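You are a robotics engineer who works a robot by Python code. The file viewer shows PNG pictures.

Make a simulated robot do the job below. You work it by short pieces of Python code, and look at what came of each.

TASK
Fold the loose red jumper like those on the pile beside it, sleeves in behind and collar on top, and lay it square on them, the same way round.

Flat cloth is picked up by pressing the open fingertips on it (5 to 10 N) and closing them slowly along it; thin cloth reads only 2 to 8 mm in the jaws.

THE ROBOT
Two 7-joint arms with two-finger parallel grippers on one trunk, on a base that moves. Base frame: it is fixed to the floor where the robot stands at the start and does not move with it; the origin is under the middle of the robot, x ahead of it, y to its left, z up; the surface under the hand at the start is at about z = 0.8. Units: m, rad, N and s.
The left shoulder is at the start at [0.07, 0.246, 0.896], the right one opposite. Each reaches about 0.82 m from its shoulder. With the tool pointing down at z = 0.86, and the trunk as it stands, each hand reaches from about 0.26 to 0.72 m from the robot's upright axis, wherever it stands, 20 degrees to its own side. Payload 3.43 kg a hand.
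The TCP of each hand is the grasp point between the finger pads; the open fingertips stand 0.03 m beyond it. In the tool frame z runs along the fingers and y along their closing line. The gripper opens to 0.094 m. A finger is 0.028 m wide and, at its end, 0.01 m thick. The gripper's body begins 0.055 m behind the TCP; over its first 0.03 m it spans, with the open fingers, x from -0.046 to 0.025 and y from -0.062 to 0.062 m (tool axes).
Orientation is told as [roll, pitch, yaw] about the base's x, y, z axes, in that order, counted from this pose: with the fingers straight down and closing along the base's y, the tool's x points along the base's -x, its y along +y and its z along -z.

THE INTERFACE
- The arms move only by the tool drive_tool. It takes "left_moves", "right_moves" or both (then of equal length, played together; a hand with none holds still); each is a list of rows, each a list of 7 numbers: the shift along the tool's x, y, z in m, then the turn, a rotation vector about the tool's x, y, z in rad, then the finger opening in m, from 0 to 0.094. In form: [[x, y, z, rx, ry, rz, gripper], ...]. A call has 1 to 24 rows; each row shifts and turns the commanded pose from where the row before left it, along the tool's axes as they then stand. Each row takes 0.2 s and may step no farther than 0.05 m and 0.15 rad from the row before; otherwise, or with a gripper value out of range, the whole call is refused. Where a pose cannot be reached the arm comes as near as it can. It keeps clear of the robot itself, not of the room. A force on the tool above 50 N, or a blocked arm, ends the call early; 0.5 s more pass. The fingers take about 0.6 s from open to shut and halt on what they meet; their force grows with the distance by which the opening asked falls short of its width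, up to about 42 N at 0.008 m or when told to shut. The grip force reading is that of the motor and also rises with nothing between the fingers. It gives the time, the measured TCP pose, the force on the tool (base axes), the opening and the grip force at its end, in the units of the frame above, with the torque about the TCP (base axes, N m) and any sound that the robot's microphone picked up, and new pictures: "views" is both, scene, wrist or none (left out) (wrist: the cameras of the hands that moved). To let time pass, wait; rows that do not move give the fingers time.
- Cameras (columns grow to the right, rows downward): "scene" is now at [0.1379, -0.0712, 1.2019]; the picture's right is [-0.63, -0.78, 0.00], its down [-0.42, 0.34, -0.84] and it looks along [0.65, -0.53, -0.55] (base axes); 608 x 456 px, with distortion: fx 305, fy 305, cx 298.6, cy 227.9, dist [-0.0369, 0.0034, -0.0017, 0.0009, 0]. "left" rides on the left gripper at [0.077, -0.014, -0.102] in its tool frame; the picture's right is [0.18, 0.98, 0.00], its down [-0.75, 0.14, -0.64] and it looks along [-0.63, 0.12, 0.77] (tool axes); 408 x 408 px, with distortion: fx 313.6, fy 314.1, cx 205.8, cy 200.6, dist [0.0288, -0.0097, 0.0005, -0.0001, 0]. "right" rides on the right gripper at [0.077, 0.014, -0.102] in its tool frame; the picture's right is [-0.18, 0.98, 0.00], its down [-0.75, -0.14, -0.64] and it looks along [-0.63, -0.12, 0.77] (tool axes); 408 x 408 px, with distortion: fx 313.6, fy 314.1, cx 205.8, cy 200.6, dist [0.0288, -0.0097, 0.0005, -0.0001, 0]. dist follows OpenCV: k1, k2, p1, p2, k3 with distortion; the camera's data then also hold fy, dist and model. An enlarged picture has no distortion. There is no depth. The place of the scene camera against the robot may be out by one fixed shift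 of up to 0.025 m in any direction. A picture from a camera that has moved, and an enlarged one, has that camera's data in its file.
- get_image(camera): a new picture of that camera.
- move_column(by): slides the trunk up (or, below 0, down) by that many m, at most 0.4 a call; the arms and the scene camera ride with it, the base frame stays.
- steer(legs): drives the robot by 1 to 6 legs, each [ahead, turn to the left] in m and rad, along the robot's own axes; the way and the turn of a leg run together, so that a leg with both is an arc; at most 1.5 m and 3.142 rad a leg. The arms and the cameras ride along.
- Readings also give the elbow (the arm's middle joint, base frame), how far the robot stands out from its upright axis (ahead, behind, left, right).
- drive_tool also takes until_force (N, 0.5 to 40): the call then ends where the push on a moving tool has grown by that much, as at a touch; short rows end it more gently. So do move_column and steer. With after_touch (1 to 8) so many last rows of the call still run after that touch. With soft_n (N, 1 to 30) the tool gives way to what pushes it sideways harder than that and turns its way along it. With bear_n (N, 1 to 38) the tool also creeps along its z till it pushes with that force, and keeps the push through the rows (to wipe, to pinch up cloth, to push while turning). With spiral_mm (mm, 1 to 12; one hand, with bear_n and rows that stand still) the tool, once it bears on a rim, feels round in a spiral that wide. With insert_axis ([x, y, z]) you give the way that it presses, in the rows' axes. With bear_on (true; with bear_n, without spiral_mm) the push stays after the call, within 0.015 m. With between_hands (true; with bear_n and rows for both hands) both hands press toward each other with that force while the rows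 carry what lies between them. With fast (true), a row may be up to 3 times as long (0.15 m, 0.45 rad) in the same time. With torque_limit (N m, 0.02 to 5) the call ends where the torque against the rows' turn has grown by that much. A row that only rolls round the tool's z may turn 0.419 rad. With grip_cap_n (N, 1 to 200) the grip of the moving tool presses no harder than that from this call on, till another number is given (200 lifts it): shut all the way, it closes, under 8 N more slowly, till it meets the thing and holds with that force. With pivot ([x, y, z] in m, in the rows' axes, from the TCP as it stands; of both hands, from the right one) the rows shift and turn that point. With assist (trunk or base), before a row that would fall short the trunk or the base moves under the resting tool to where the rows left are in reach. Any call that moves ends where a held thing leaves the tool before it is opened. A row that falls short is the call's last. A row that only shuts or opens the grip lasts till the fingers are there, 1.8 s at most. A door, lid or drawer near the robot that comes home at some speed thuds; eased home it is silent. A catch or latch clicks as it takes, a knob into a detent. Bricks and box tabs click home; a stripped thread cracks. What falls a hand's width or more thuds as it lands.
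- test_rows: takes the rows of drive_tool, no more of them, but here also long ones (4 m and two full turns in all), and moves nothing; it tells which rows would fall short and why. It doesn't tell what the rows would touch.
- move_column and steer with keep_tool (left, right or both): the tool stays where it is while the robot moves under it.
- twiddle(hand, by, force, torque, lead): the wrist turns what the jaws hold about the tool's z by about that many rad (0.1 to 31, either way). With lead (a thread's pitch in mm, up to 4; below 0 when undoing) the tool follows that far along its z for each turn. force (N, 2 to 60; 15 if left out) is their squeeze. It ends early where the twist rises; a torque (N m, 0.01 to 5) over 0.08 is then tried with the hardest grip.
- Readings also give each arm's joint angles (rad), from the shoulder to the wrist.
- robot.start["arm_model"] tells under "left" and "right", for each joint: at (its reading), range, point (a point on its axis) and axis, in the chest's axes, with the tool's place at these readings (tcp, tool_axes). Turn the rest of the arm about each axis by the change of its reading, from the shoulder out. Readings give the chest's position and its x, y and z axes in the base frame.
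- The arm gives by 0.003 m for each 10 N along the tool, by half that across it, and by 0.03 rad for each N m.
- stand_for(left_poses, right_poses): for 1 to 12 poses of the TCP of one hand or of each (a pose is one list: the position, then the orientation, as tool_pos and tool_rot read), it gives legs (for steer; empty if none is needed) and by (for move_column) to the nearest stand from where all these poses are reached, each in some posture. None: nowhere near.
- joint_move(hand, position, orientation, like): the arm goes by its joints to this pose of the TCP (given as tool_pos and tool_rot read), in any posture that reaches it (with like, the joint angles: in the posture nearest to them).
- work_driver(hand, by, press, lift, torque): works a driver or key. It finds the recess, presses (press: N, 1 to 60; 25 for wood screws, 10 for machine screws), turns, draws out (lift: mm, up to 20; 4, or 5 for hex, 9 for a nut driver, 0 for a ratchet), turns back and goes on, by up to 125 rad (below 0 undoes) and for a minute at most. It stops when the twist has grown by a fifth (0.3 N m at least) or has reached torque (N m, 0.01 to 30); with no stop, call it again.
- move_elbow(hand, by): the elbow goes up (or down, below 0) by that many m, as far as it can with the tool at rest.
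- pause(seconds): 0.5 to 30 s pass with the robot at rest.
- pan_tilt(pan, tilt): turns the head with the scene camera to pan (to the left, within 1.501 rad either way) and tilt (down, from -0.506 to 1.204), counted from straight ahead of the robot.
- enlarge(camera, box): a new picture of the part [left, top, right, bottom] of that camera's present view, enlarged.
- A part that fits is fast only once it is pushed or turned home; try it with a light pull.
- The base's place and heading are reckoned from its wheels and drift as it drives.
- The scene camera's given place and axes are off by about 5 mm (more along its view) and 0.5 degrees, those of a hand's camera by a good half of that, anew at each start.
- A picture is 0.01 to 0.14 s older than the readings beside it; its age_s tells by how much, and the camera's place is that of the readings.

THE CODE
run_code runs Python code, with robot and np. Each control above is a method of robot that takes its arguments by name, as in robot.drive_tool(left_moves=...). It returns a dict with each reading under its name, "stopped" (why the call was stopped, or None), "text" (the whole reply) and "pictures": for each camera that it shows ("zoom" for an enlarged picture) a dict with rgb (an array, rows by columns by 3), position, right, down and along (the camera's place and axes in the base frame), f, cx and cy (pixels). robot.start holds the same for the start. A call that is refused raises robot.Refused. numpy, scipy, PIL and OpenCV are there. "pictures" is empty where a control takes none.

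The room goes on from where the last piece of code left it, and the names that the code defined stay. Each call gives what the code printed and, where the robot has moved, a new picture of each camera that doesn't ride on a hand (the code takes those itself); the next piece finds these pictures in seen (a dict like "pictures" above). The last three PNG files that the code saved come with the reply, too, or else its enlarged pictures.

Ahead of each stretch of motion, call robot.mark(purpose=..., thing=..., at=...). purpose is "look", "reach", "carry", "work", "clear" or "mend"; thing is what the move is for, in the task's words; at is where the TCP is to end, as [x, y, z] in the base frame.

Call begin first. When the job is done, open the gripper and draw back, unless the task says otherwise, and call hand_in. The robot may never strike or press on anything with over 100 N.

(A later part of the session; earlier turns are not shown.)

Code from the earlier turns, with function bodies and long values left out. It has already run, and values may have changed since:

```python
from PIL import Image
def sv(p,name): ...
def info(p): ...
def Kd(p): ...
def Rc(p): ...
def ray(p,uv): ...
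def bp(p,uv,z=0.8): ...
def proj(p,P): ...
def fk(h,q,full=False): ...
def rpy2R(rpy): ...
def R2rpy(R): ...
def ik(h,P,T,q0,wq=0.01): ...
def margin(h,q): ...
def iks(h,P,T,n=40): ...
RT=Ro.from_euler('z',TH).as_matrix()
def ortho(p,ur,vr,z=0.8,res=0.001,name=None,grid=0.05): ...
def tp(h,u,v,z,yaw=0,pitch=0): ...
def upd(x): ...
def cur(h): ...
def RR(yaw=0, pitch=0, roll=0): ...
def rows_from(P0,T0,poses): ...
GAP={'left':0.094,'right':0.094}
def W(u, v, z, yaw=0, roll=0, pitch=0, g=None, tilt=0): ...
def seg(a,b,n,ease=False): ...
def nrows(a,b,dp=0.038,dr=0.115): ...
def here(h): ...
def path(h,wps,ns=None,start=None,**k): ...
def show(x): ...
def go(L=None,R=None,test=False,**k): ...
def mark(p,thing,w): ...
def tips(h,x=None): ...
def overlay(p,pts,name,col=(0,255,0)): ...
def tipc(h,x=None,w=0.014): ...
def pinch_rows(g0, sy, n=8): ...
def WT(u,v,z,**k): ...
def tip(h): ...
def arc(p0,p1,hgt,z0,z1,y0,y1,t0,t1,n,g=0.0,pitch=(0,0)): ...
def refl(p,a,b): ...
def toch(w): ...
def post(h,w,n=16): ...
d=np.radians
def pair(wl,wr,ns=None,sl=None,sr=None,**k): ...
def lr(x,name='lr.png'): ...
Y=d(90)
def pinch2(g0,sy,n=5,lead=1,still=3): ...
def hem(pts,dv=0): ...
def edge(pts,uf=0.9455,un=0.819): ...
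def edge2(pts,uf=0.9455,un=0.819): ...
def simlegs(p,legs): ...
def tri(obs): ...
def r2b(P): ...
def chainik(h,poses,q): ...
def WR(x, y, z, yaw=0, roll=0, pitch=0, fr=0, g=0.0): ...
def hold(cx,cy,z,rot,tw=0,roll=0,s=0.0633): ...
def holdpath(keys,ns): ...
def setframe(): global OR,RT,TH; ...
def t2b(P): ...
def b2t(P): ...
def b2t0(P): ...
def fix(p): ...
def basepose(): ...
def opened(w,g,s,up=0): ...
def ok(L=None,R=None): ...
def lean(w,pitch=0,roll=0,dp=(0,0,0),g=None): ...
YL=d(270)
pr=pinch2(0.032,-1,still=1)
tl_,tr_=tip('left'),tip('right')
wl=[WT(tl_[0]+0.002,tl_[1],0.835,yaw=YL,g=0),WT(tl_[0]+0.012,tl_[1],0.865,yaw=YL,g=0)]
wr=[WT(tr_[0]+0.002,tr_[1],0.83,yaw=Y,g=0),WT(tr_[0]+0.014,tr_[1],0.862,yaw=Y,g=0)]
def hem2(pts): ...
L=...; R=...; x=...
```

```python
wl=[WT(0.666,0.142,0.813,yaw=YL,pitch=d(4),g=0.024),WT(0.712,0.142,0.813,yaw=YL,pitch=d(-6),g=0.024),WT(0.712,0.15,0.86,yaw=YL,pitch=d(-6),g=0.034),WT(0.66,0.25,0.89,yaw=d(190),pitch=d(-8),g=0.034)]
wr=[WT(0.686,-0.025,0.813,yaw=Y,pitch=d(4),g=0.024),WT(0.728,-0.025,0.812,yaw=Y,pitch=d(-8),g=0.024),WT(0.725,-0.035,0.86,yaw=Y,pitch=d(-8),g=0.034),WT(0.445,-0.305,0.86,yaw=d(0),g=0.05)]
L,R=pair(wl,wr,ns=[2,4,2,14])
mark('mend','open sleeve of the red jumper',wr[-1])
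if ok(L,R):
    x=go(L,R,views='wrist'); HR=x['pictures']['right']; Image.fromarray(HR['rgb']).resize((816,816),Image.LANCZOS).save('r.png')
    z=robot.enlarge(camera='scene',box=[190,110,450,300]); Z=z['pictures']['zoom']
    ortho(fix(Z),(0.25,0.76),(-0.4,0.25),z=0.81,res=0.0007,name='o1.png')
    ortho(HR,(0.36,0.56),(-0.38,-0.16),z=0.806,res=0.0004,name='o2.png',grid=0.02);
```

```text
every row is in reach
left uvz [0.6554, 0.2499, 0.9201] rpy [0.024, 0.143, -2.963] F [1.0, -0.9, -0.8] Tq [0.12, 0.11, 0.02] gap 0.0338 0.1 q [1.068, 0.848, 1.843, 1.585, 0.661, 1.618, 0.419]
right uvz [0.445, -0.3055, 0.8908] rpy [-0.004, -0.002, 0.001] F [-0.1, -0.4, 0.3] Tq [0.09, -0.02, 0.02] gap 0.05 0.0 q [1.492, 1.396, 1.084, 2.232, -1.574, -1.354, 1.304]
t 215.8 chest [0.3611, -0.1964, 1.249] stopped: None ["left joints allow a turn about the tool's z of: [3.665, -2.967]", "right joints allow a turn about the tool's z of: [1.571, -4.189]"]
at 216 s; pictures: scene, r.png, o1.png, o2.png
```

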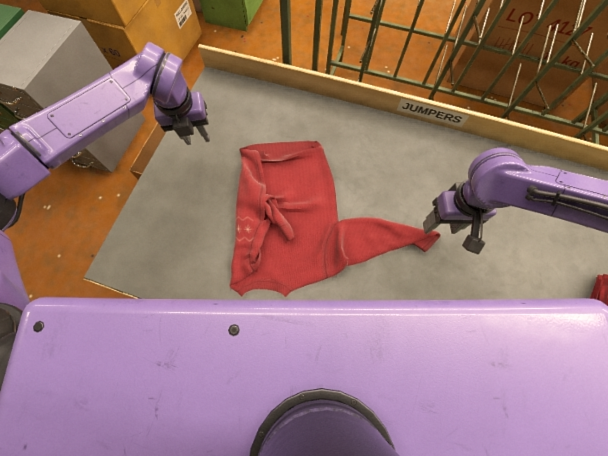

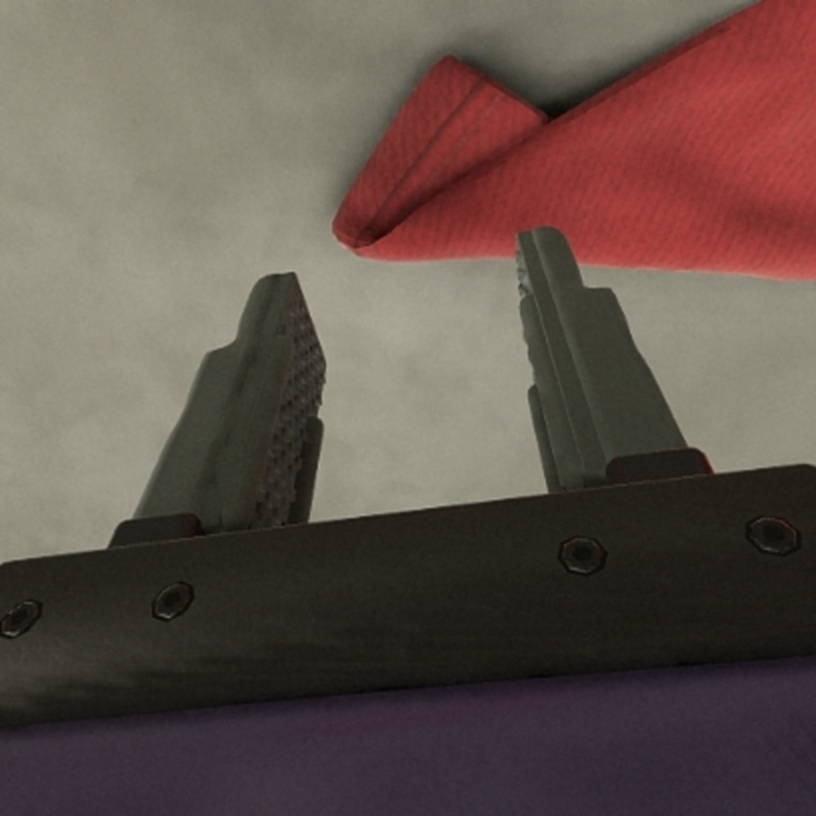

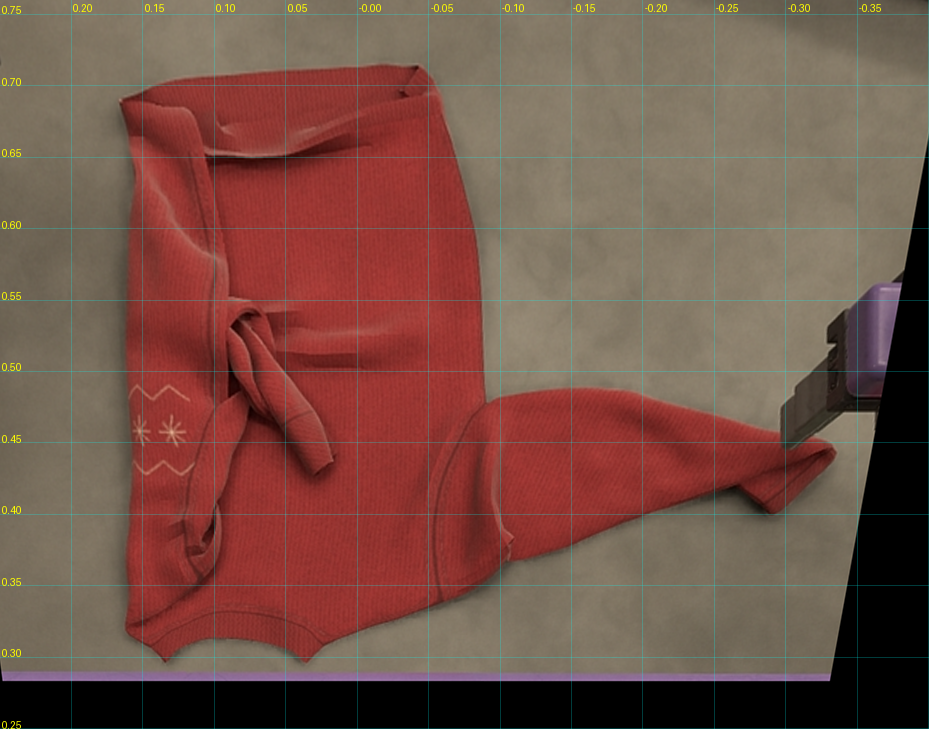

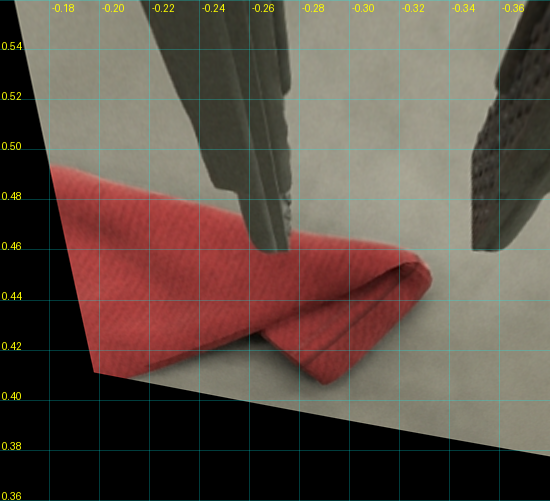

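```python
w=WT(0.443,-0.315,0.807,yaw=0,roll=d(3),g=0.046)
mark('mend','open sleeve of the red jumper',w)
x=go(R=path('right',[w],ns=[4]))
x=upd(robot.drive_tool(right_moves=pinch2(0.046,1,n=6),bear_n=7,views='wrist')); GAP['right']=0; show(x)
sv(x['pictures']['right'],'r0.png')
p0=tip('right'); print(p0)
A=arc(p0[:2],(0.562,0.058),0.165,p0[2],0.826,0,d(-30),d(3),d(-14),20)
A=[(P+RT@np.array([0.0,0,0]),T,g) for P,T,g in A]
for P,T,g in A[::3]:
    t=b2t(P+0.03*T[:,2]); print(np.round(t,3),round(np.linalg.norm(t-[0.478,-0.09,0.803]),3),round(np.linalg.norm(t-[0.338,-0.06,0.803]),3))
if ok(R=A) and x['right_finger_gap']>0.002:
    mark('mend','open sleeve of the red jumper',A[-1])
    x=go(R=A,views='wrist'); Image.fromarray(x['pictures']['right']['rgb']).resize((612,612),Image.LANCZOS).save('r.png')
    z=robot.enlarge(camera='scene',box=[190,110,450,300]); Z=z['pictures']['zoom']
    ortho(fix(Z),(0.25,0.76),(-0.25,0.25),z=0.81,res=0.0007,name='o1.png')
```

```text
left uvz [0.6556, 0.25, 0.9199] rpy [0.024, 0.143, -2.963] F [0.9, -0.9, -0.9] Tq [0.11, 0.09, 0.03] gap 0.0338 0.1 q [1.068, 0.848, 1.843, 1.585, 0.661, 1.618, 0.419]
right uvz [0.4433, -0.3172, 0.8379] rpy [0.051, 0.003, 0.001] F [0.9, 0.5, 0.8] Tq [-0.02, 0.1, 0.01] gap 0.047 0.0 q [1.408, 1.351, 1.023, 2.103, -1.667, -1.127, 1.175]
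t 217.2 chest [0.3613, -0.1961, 1.249] stopped: None ["right joints allow a turn about the tool's z of: [1.745, -4.189]"]
left uvz [0.6553, 0.2499, 0.9201] rpy [0.024, 0.143, -2.963] F [1.1, -1.1, -0.9] Tq [0.15, 0.13, 0.03] gap 0.0338 0.0 q [1.068, 0.848, 1.843, 1.583, 0.661, 1.618, 0.419]
right uvz [0.4437, -0.2965, 0.8361] rpy [0.051, 0.002, 0.001] F [0.2, -1.6, 7.1] Tq [0.06, 0.09, 0.03] gap 0.0061 10.5 q [1.407, 1.292, 1.014, 2.112, -1.689, -1.127, 1.255]
t 219.8 chest [0.3609, -0.1959, 1.249] stopped: None ["right joints allow a turn about the tool's z of: [1.745, -4.189]"]
[ 0.44361099 -0.29494825  0.80613907]
[ 0.444 -0.293  0.832] 0.208 0.258
[ 0.455 -0.261  0.905] 0.201 0.254
[ 0.476 -0.199  0.959] 0.19 0.25
[ 0.503 -0.118  0.981] 0.182 0.25
[ 0.53  -0.038  0.968] 0.18 0.254
[0.551 0.024 0.921] 0.18 0.257
[0.561 0.056 0.852] 0.175 0.256
every row is in reach
left uvz [0.6557, 0.2499, 0.9199] rpy [0.024, 0.143, -2.963] F [0.9, -1.8, -0.8] Tq [0.23, 0.1, 0.04] gap 0.0338 0.0 q [1.068, 0.848, 1.843, 1.585, 0.661, 1.62, 0.419]
right uvz [0.5654, 0.0647, 0.8539] rpy [-0.243, -0.004, -0.521] F [1.1, -0.4, 0.7] Tq [0.1, 0.11, 0.02] gap 0.0047 42.1 q [1.367, -0.211, 1.119, 0.913, -0.969, -1.637, 2.154]
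t 224.4 chest [0.3614, -0.1963, 1.2487] stopped: None ["right joints allow a turn about the tool's z of: [1.047, -5.236]"]
at 225 s; pictures: scene, r0.png, r.png, o1.png
```

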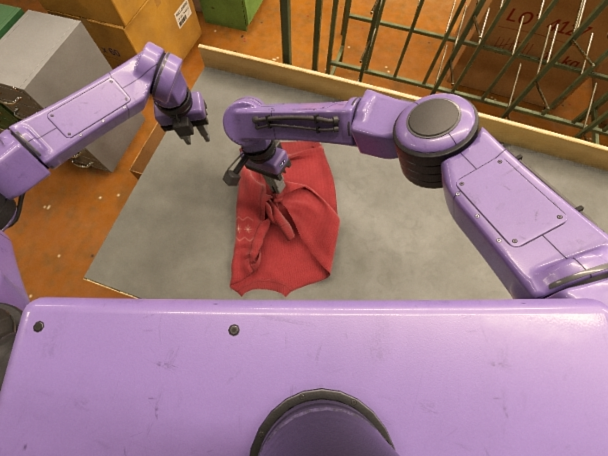

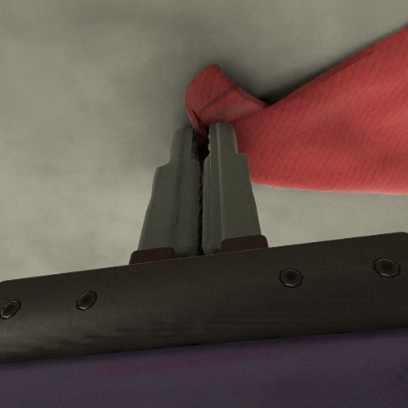

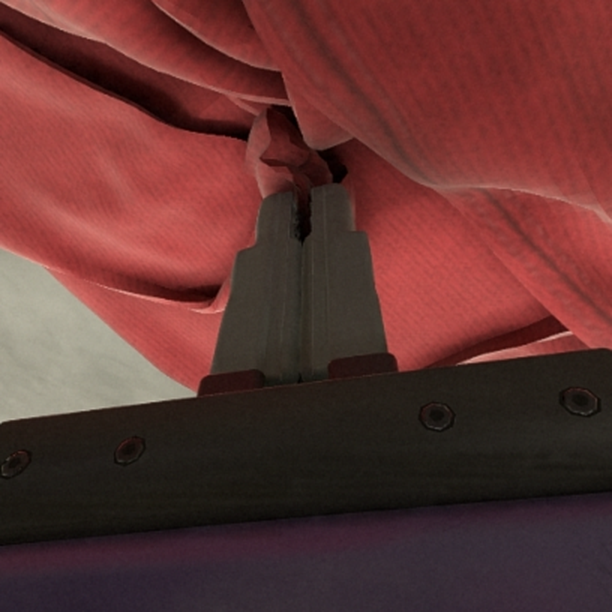

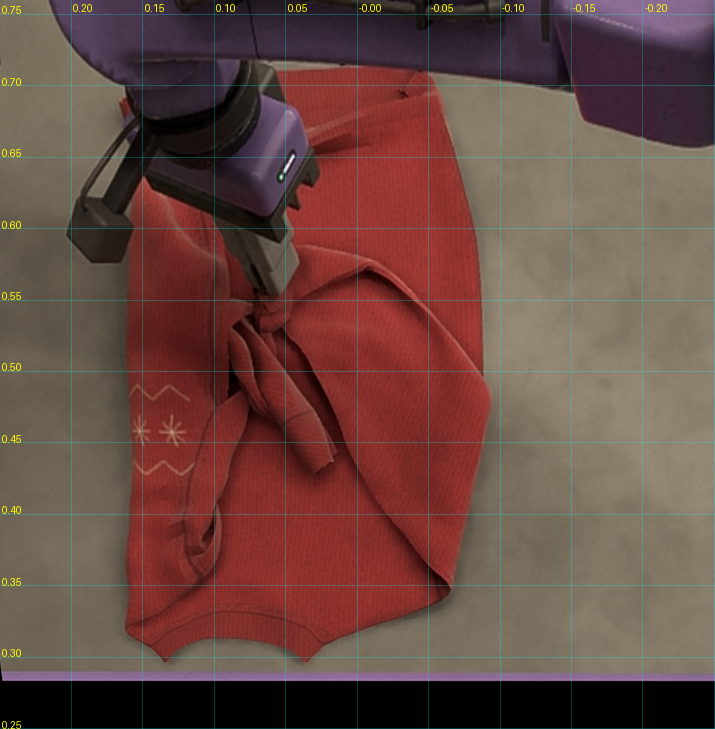

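```python
wr=[WT(0.56,0.055,0.826,yaw=d(-30),tilt=d(-14),g=0.026),WT(0.578,0.075,0.83,yaw=d(-30),tilt=d(-6),g=0.026),WT(0.565,0.06,0.875,yaw=d(-25),tilt=d(-4),g=0.036),WT(0.44,-0.07,0.875,roll=d(6),pitch=d(-2),g=0.039)]
R1=path('right',wr,ns=[2,3,2,7])
L1=[here('left')]*7+path('left',[WT(0.63,0.12,0.865,yaw=d(180),pitch=d(-6),g=0.034)],ns=[7])
wl=[WT(0.622,0.066,0.822,yaw=d(180),pitch=d(-7),g=0.034),WT(0.632,0.063,0.8095,yaw=d(180),pitch=d(-7),g=0.034),WT(0.715,0.055,0.8085,yaw=d(180),pitch=d(-9),g=0.034),WT(0.71,0.03,0.845,yaw=d(180),pitch=d(-10),g=0.034),WT(0.672,-0.048,0.842,yaw=d(180),roll=d(3),pitch=d(-11),g=0.034)]
L2=path('left',wl,ns=[3,1,6,2,4],start=L1[-1]); R2=path('right',[WT(0.425,-0.067,0.85,roll=d(8),pitch=d(-2),g=0.039)],ns=[16],start=R1[-1])
mark('mend','open side of the red jumper',wl[-1])
if ok(L1+L2,R1+R2):
    x=go(L1,R1); x=go(L2,R2,views='wrist'); lr(x); HL=x['pictures']['left']; HR=x['pictures']['right']
    ortho(HL,(0.54,0.76),(-0.12,0.18),z=0.805,res=0.0005,name='o1.png',grid=0.02)
    ortho(HR,(0.34,0.56),(-0.15,0.1),z=0.808,res=0.0005,name='o2.png',grid=0.02)
```

```text
every row is in reach
left uvz [0.627, 0.1203, 0.8946] rpy [0.002, 0.105, 3.139] F [0.2, -1.6, -0.6] Tq [0.2, 0.03, 0.02] gap 0.0338 0.1 q [1.08, 0.576, 1.738, 1.562, 0.569, 1.679, 0.476]
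right uvz [0.4385, -0.073, 0.9047] rpy [0.108, -0.033, -0.004] F [0.5, 0.7, 0.6] Tq [-0.06, 0.07, 0.02] gap 0.0385 0.0 q [1.555, 0.642, 1.079, 2.182, -1.581, -1.255, 1.972]
t 228.0 chest [0.3616, -0.1959, 1.2493] stopped: None ["left joints allow a turn about the tool's z of: [3.84, -3.142]", "right joints allow a turn about the tool's z of: [1.047, -4.887]"]
left uvz [0.6662, -0.0494, 0.8716] rpy [-0.059, 0.192, 3.137] F [0.8, -0.5, 0.6] Tq [0.08, 0.12, 0.03] gap 0.0338 0.0 q [1.129, -0.061, 1.662, 0.913, 0.473, 1.602, 0.559]
right uvz [0.4248, -0.0717, 0.8803] rpy [0.141, -0.03, 0.001] F [0.3, -0.6, 0.7] Tq [0.11, 0.04, 0.02] gap 0.0385 0.1 q [1.497, 0.644, 1.044, 2.18, -1.693, -1.187, 1.981]
t 231.8 chest [0.3614, -0.1961, 1.2488] stopped: None ["left joints allow a turn about the tool's z of: [3.665, -2.793]", "right joints allow a turn about the tool's z of: [1.047, -5.061]"]
at 232 s; pictures: scene, lr.png, o1.png, o2.png
```

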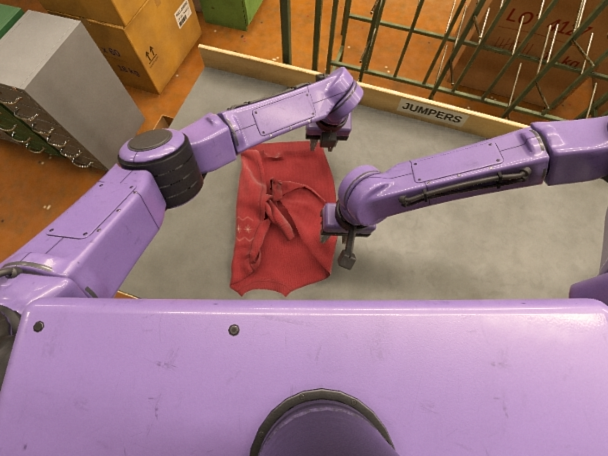

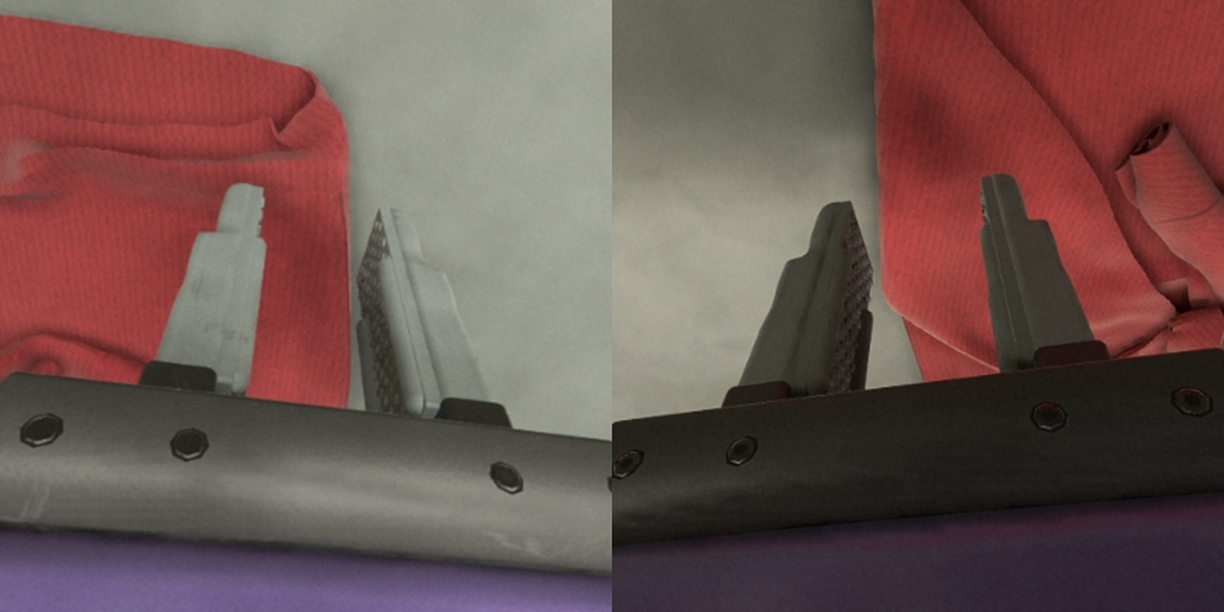

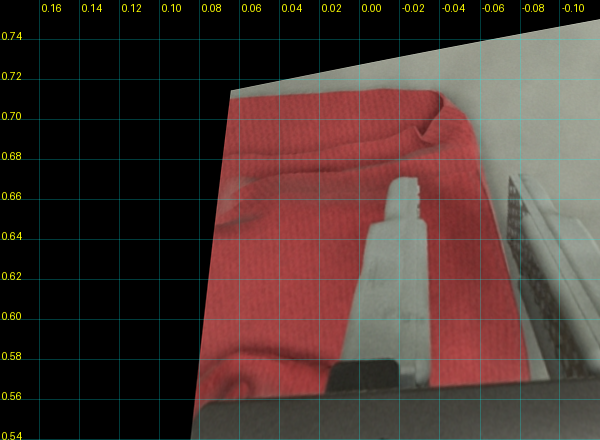

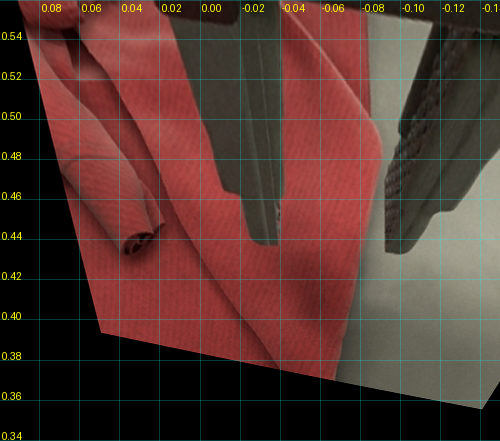

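```python
wl=WT(0.668,-0.051,0.807,yaw=d(180),roll=d(3),pitch=d(-9),g=0.034); wr=WT(0.425,-0.068,0.808,roll=d(6),pitch=d(-2),g=0.039)
L,R=pair([wl],[wr],ns=[3])
def arc2(p0,v1,z1,hgt,r0,r1,n,**k):
    out=[]
    for i in range(1,n+1):
        t=i/n; a=np.pi*t; s=(1-np.cos(a))/2
        out.append(WT(p0[0],p0[1]+(v1-p0[1])*s,p0[2]+(z1-p0[2])*s+hgt*np.sin(a),roll=d(r0+(r1-r0)*t),g=0,**k))
    return out
def sidearcs(a,b): return arc2(a,0.013,0.819,0.02,3,-40,12,yaw=d(180),pitch=d(-9)),arc2(b,0.042,0.828,0.032,6,-36,12,yaw=0,pitch=d(-2))
L2,R2=sidearcs((0.668,-0.037,0.804),(0.425,-0.051,0.805))
if ok(L+L2,R+R2):
    x=go(L,R)
    x=upd(robot.drive_tool(left_moves=pinch2(0.034,-1),right_moves=pinch2(0.039,1),bear_n=7,views='wrist')); GAP['left']=GAP['right']=0; show(x); lr(x,'lr0.png')
    print(tip('left'),tip('right'))
    L2,R2=sidearcs(tip('left'),tip('right'))
    mark('mend','open side of the red jumper',L2[-1])
    x=go(L2,R2,views='wrist'); lr(x)
    z=robot.enlarge(camera='scene',box=[190,110,450,300]); Z=z['pictures']['zoom']
    ortho(fix(Z),(0.25,0.76),(-0.2,0.25),z=0.81,res=0.0007,name='o1.png')
```

```text
every row is in reach
left uvz [0.6625, -0.0531, 0.8362] rpy [-0.051, 0.157, -3.137] F [-0.2, -1.6, -0.1] Tq [0.21, -0.05, 0.05] gap 0.0338 0.1 q [1.072, -0.134, 1.674, 0.756, 0.497, 1.52, 0.532]
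right uvz [0.4236, -0.0711, 0.8373] rpy [0.107, -0.037, 0.003] F [0.3, -0.2, 0.6] Tq [0.04, 0.05, 0.03] gap 0.0385 0.1 q [1.398, 0.579, 1.016, 2.08, -1.792, -1.173, 2.002]
t 233.1 chest [0.3614, -0.1961, 1.2493] stopped: None ["left joints allow a turn about the tool's z of: [3.665, -2.793]", "right joints allow a turn about the tool's z of: [1.047, -6.109]"]
left uvz [0.6634, -0.0401, 0.8337] rpy [-0.049, 0.157, -3.141] F [0.2, -2.6, 6.8] Tq [0.17, 0.24, 0.05] gap 0.0041 7.4 q [1.068, -0.087, 1.672, 0.801, 0.503, 1.517, 0.527]
right uvz [0.423, -0.054, 0.835] rpy [0.106, -0.04, -0.001] F [0.6, -2.1, 5.9] Tq [0.12, 0.02, 0.01] gap 0.0047 9.5 q [1.389, 0.515, 1.025, 2.044, -1.784, -1.178, 2.04]
t 235.4 chest [0.36, -0.1965, 1.2493] stopped: None ["left joints allow a turn about the tool's z of: [3.665, -2.793]", "right joints allow a turn about the tool's z of: [1.047, -5.76]"]
[ 0.66810918 -0.03858559  0.80410454] [ 0.42419537 -0.05083526  0.80519224]
left uvz [0.665, 0.0346, 0.8385] rpy [0.695, 0.154, -3.141] F [-0.1, -0.1, -1.3] Tq [-0.09, -0.05, 0.06] gap 0.004 6.0 q [0.74, 0.391, 2.121, 1.185, 1.1, 1.108, 0.051]
right uvz [0.424, 0.0608, 0.8497] rpy [-0.63, -0.031, 0.002] F [0.8, -2.9, 0.5] Tq [0.35, 0.05, -0.04] gap 0.0045 8.2 q [1.367, -0.391, 0.969, 1.218, -0.874, -2.021, 2.34]
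t 238.3 chest [0.3615, -0.1955, 1.248] stopped: None ["left joints allow a turn about the tool's z of: [2.967, -2.618]", "right joints allow a turn about the tool's z of: [0.0, -5.76]"]
at 238 s; pictures: scene, lr0.png, lr.png, o1.png
```

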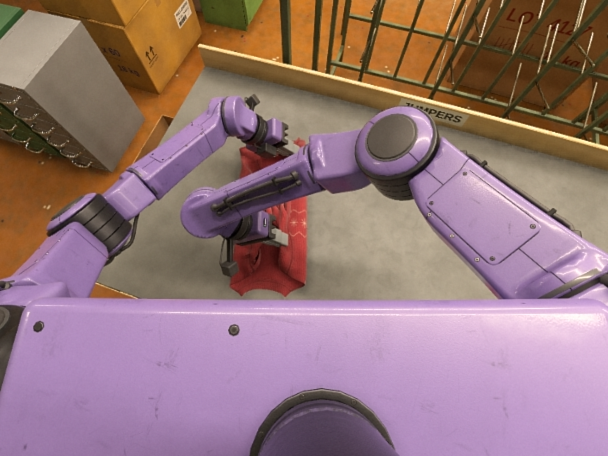

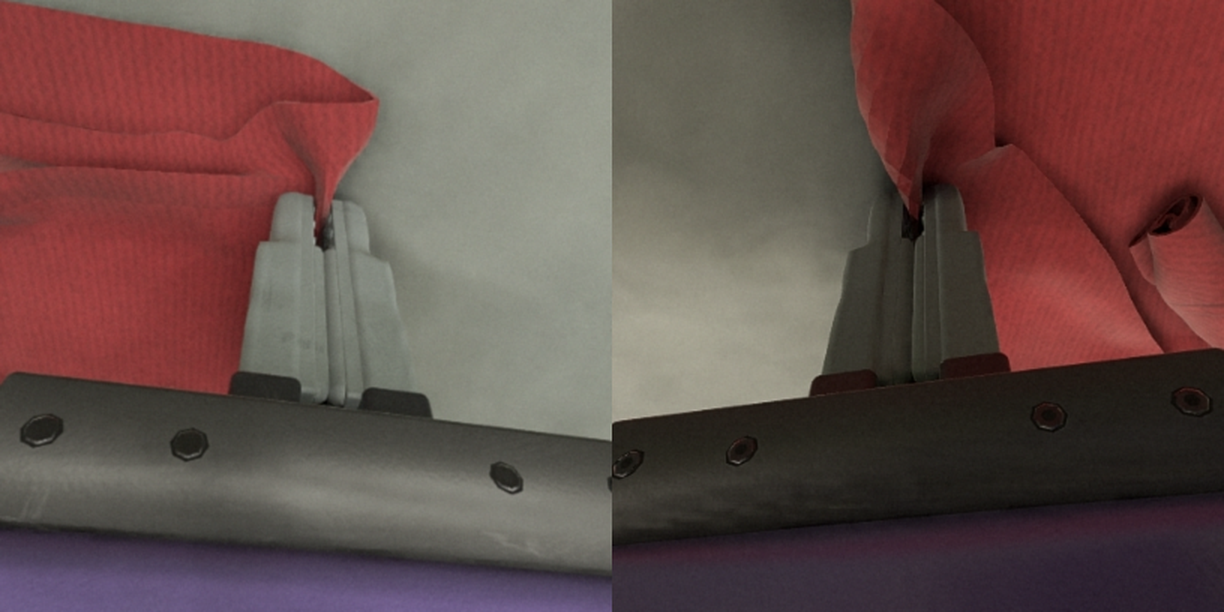

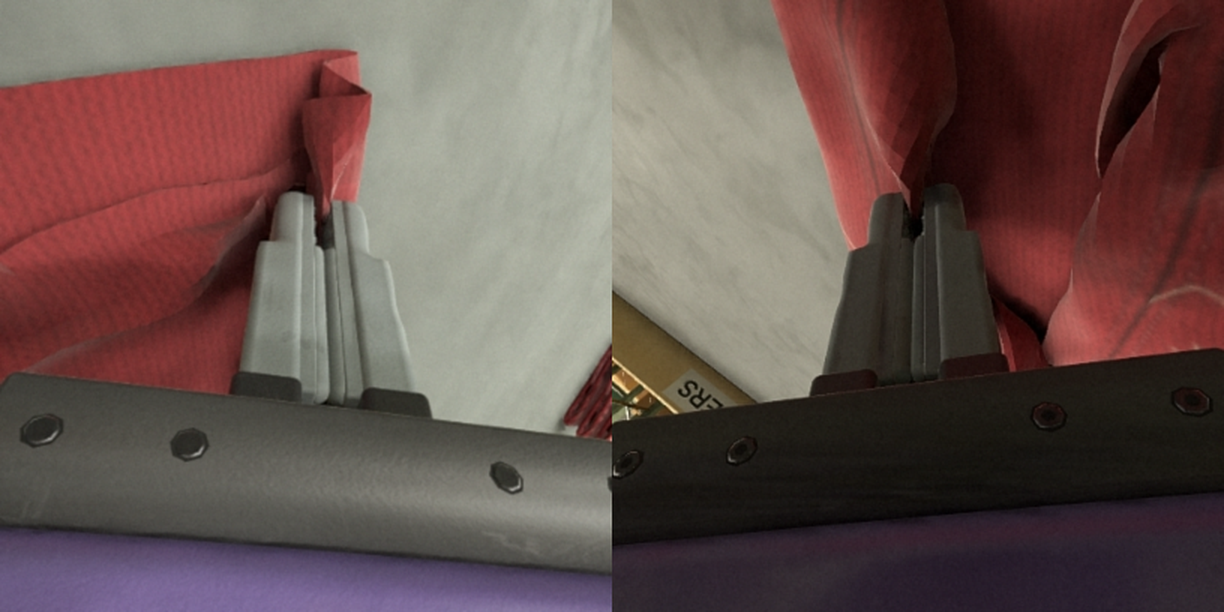

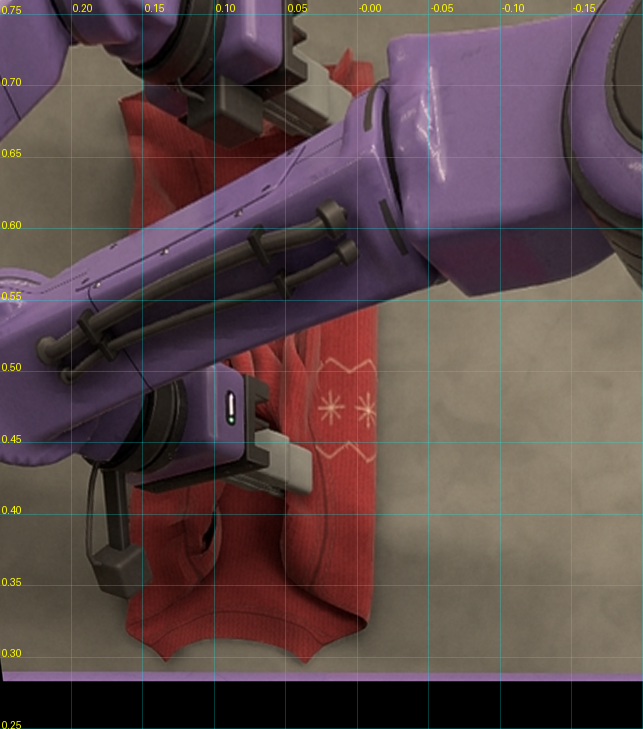

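```python
k=dict(yaw=d(180),pitch=d(-9)); k2=dict(yaw=0,pitch=d(-2))
wl=[WT(0.668,0.009,0.821,roll=d(-34),g=0.024,**k),WT(0.672,0.058,0.819,roll=d(-12),g=0.024,**k),WT(0.675,0.08,0.865,roll=d(-8),g=0.034,**k),WT(0.685,0.145,0.865,yaw=YL,pitch=d(-2),g=0.04)]
wr=[WT(0.425,0.038,0.831,roll=d(-31),g=0.024,**k2),WT(0.425,0.085,0.831,roll=d(-12),g=0.024,**k2),WT(0.44,0.065,0.88,roll=d(-6),g=0.034,**k2),WT(0.695,0.0,0.865,yaw=Y,roll=d(4),pitch=d(-3),g=0.04)]
L,R=pair(wl,wr,ns=[3,5,3,13])
mark('reach','hem of the red jumper',wl[-1])
if ok(L,R):
    x=go(L,R,views='wrist'); lr(x); HL=x['pictures']['left']; HR=x['pictures']['right']
    z=robot.enlarge(camera='scene',box=[180,120,400,300]); Z=z['pictures']['zoom']; sv(Z,'z1.png')
    ortho(fix(Z),(0.25,0.76),(-0.12,0.25),z=0.81,res=0.0006,name='o1.png')
```

```text
every row is in reach
left uvz [0.6829, 0.1448, 0.8941] rpy [0.037, 0.0, -1.57] F [0.0, -2.1, -0.2] Tq [0.27, 0.0, 0.01] gap 0.0398 0.0 q [0.986, 0.424, 2.011, 1.232, 0.415, 1.836, 1.691]
right uvz [0.6933, -0.0035, 0.8955] rpy [-0.052, -0.066, 1.572] F [0.4, -0.5, 0.1] Tq [0.09, 0.05, 0.01] gap 0.0405 0.2 q [1.26, 0.077, 1.574, 0.894, -1.353, -1.52, -0.288]
t 243.8 chest [0.3613, -0.1963, 1.2493] stopped: None ["left joints allow a turn about the tool's z of: [4.887, -1.571]", "right joints allow a turn about the tool's z of: [3.316, -2.618]"]
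at 244 s; pictures: scene, lr.png, z1.png, o1.png
```

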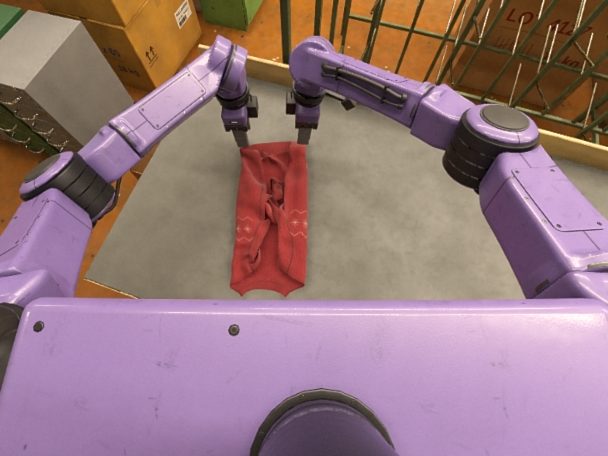

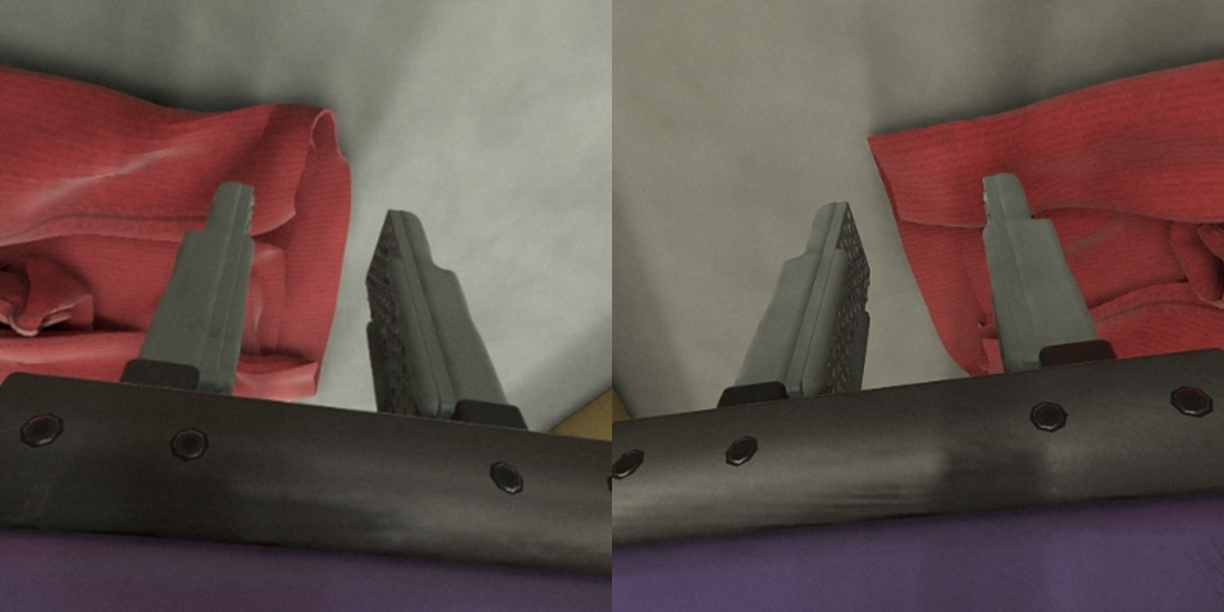

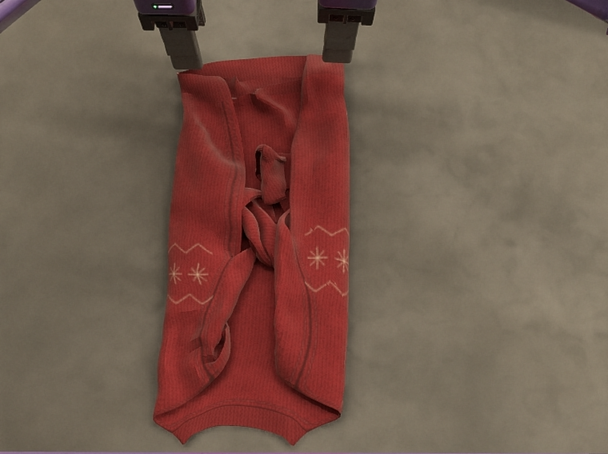

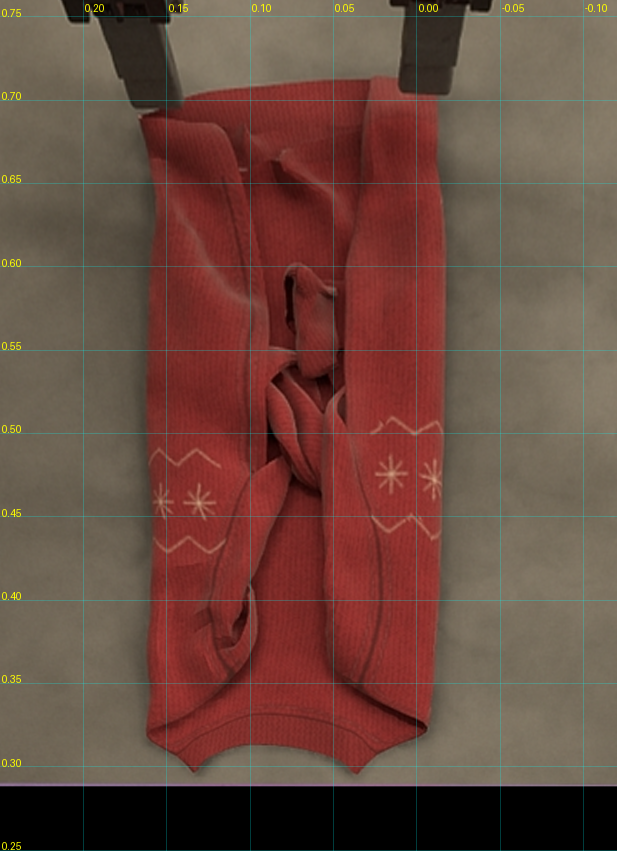

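```python
wl=WT(0.684,0.137,0.807,yaw=YL,pitch=d(3),g=0.044); wr=WT(0.701,0.008,0.806,yaw=Y,roll=d(2),pitch=d(2),g=0.036)
L,R=pair([wl],[wr],ns=[4])
def hem3(pts):
    return [WT(u+dl,0.137,z,yaw=YL,roll=d(-2),pitch=d(p),g=g) for u,z,dl,p,g in pts],[WT(u,0.008,z,yaw=Y,roll=d(2),pitch=d(p),g=g) for u,z,dl,p,g in pts]
up=[(0.684,0.826,-0.02,2,0),(0.676,0.853,-0.019,1,0),(0.662,0.882,-0.017,0,0),(0.642,0.91,-0.014,-2,0),(0.617,0.933,-0.011,-4,0),(0.59,0.948,-0.008,-7,0),(0.56,0.955,-0.005,-10,0)]
if ok(L,R):
    mark('reach','hem of the red jumper',wl)
    x=go(L,R)
    robot.mark(purpose='work',thing='hem of the red jumper',at=[float(a) for a in WT(0.44,0.137,0.955)[0]])
    x=upd(robot.drive_tool(left_moves=pinch2(0.044,-1),right_moves=pinch2(0.036,1),bear_n=7,views='wrist')); GAP['left']=GAP['right']=0; show(x); lr(x,'lr0.png')
    print(tip('left'),tip('right'))
    L,R=pair(*hem3(up),ns=[2,1,1,1,1,1,2])
    if ok(L,R):
        x=go(L,R,views='wrist'); lr(x)
```

```text
right hand would fall short: row 4 (row 4: the arm is stretched; short by 0.009 m and 0.017 rad; the last pose is in reach with the trunk moved by -0.05 m; with assist the robot looks for a place from which the rows are in reach)
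at 244 s; pictures: scene
```

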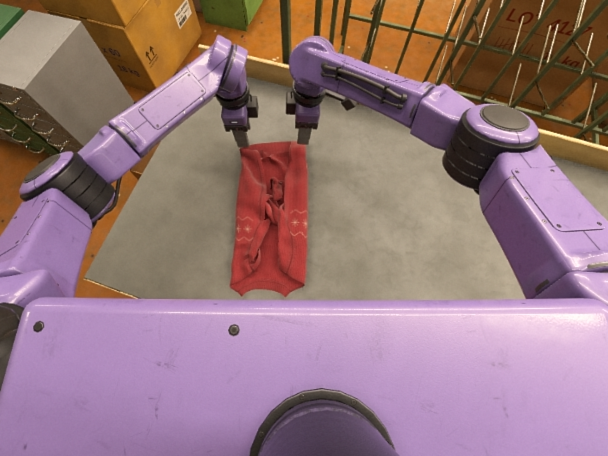

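```python
wr=WT(0.701,0.008,0.808,yaw=Y,roll=d(10),pitch=d(0),g=0.036)
L,R=pair([wl],[wr],ns=[4])
def hem3(pts):
    return [WT(u+dl,0.137,z,yaw=YL,roll=d(-2),pitch=d(p),g=g) for u,z,dl,p,g in pts],[WT(u,0.008,z,yaw=Y,roll=d(7),pitch=d(p),g=g) for u,z,dl,p,g in pts]
if ok(L,R):
    mark('reach','hem of the red jumper',wl)
    x=go(L,R)
    robot.mark(purpose='work',thing='hem of the red jumper',at=[float(a) for a in WT(0.555,0.137,0.955)[0]])
    x=upd(robot.drive_tool(left_moves=pinch2(0.044,-1),right_moves=pinch2(0.036,1),bear_n=7,views='wrist')); GAP['left']=GAP['right']=0; show(x); lr(x,'lr0.png')
    print(tip('left'),tip('right'))
    L,R=pair(*hem3(up),ns=[2,1,1,1,1,1,2])
    if ok(L,R):
        x=go(L,R,views='wrist'); lr(x)
```

```text
every row is in reach
left uvz [0.6852, 0.1365, 0.8366] rpy [-0.051, 0.0, -1.57] F [-0.1, -1.9, -0.3] Tq [0.27, -0.01, 0.0] gap 0.0428 0.0 q [0.965, 0.278, 1.997, 0.948, 0.457, 1.747, 1.623]
right uvz [0.701, 0.0034, 0.838] rpy [-0.002, -0.176, 1.57] F [-0.1, -0.3, 0.9] Tq [0.06, 0.02, 0.0] gap 0.0358 0.1 q [1.162, -0.075, 1.606, 0.529, -1.302, -1.361, -0.602]
t 245.7 chest [0.3613, -0.1962, 1.2493] stopped: None ["left joints allow a turn about the tool's z of: [4.712, -1.571]", "right joints allow a turn about the tool's z of: [3.665, -2.269]"]
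left uvz [0.6667, 0.1365, 0.8339] rpy [-0.049, -0.007, -1.572] F [2.5, -2.6, 6.8] Tq [0.25, 0.08, 0.01] gap 0.0052 11.3 q [0.925, 0.337, 1.991, 1.066, 0.456, 1.756, 1.669]
right uvz [0.6861, 0.0044, 0.8362] rpy [-0.007, -0.176, 1.566] F [2.1, -0.6, 6.4] Tq [0.1, 0.08, 0.03] gap 0.0052 7.7 q [1.161, 0.009, 1.566, 0.703, -1.323, -1.34, -0.503]
t 248.1 chest [0.3598, -0.1962, 1.2493] stopped: None ["left joints allow a turn about the tool's z of: [4.887, -1.571]", "right joints allow a turn about the tool's z of: [3.491, -2.443]"]
[0.66525238 0.13625746 0.80393674] [0.68638007 0.00962148 0.80666417]
every row is in reach
left uvz [0.5494, 0.1375, 0.9812] rpy [0.168, -0.031, -1.573] F [0.7, -1.0, -1.2] Tq [0.09, 0.08, 0.04] gap 0.0052 10.4 q [0.916, 0.789, 2.026, 2.063, 0.353, 2.009, 2.023]
right uvz [0.5554, 0.0032, 0.9815] rpy [-0.173, -0.12, 1.593] F [0.7, -0.4, 0.0] Tq [0.12, 0.1, 0.03] gap 0.005 6.6 q [1.45, 0.435, 1.464, 1.827, -1.417, -1.546, 0.307]
t 250.5 chest [0.3614, -0.1962, 1.2492] stopped: None ["left joints allow a turn about the tool's z of: [5.585, -1.745]", "right joints allow a turn about the tool's z of: [2.793, -3.316]"]
at 251 s; pictures: scene, lr0.png, lr.png
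```

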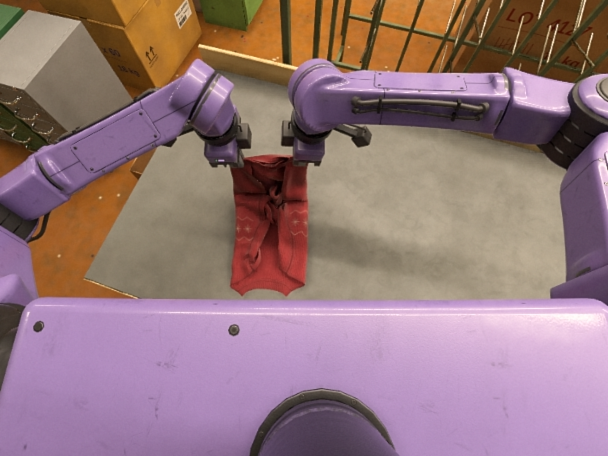

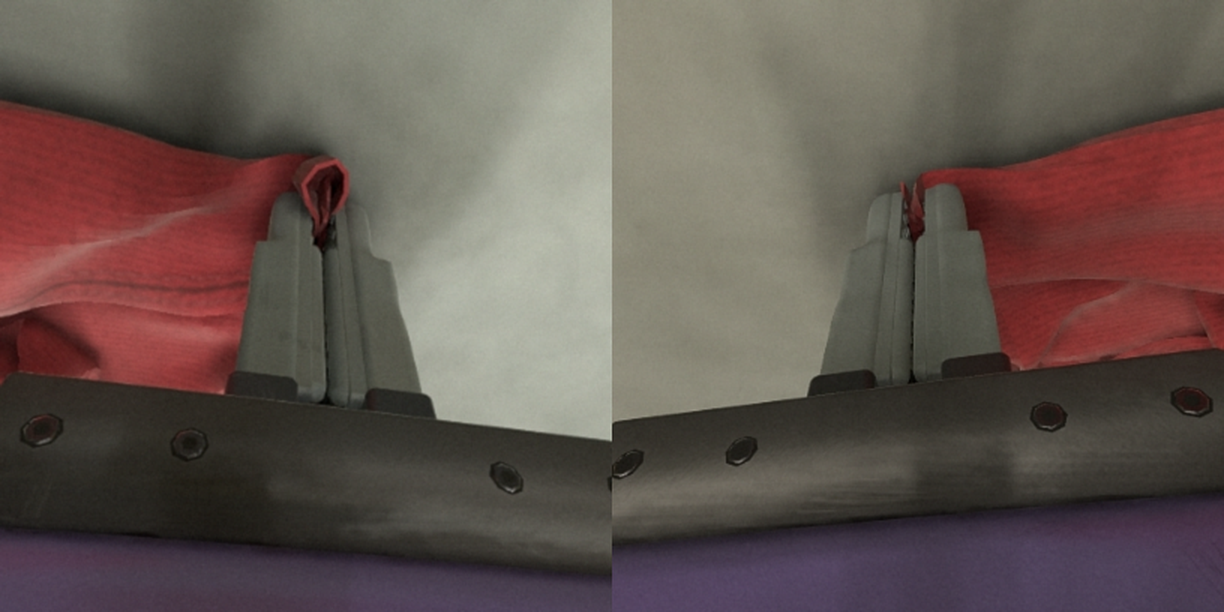

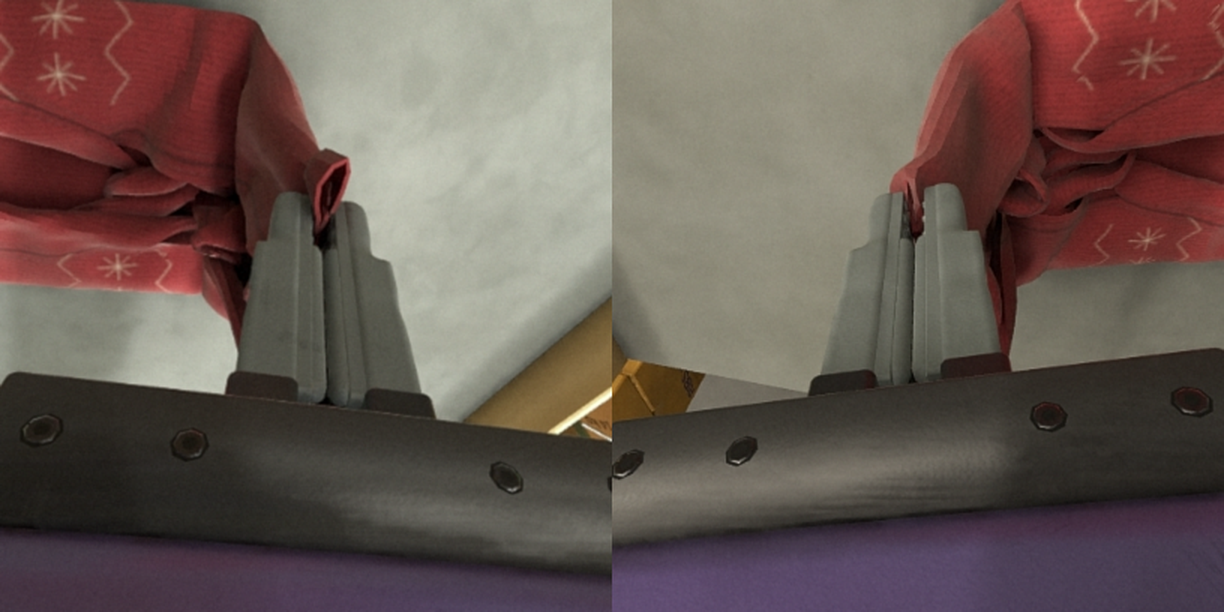

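```python
robot.mark(purpose='work',thing='hem of the red jumper',at=[float(a) for a in WT(0.435,0.137,0.955)[0]])
x=upd(robot.steer(legs=[[-0.12,0]])); print(x['stopped'],basepose(),tip('left'),tip('right'))
xl=robot.get_image(camera='left'); xr=robot.get_image(camera='right'); HL=xl['pictures']['left']; HR=xr['pictures']['right']
z=robot.enlarge(camera='scene',box=[190,130,390,280]); Z=z['pictures']['zoom']
ortho(fix(Z),(0.25,0.6),(-0.1,0.25),z=0.806,res=0.0006,name='o1.png')
ortho(HL,(0.26,0.56),(-0.06,0.22),z=0.806,res=0.0006,name='o2.png',grid=0.02)
ortho(HR,(0.26,0.56),(-0.06,0.22),z=0.806,res=0.0006,name='o3.png',grid=0.02);
```

```text
None [ 0.29743057 -0.06249947  0.29489113] [0.43594121 0.13461326 0.95053847] [0.44107174 0.00519595 0.95094006]
at 252 s; pictures: scene, o1.png, o2.png, o3.png
```

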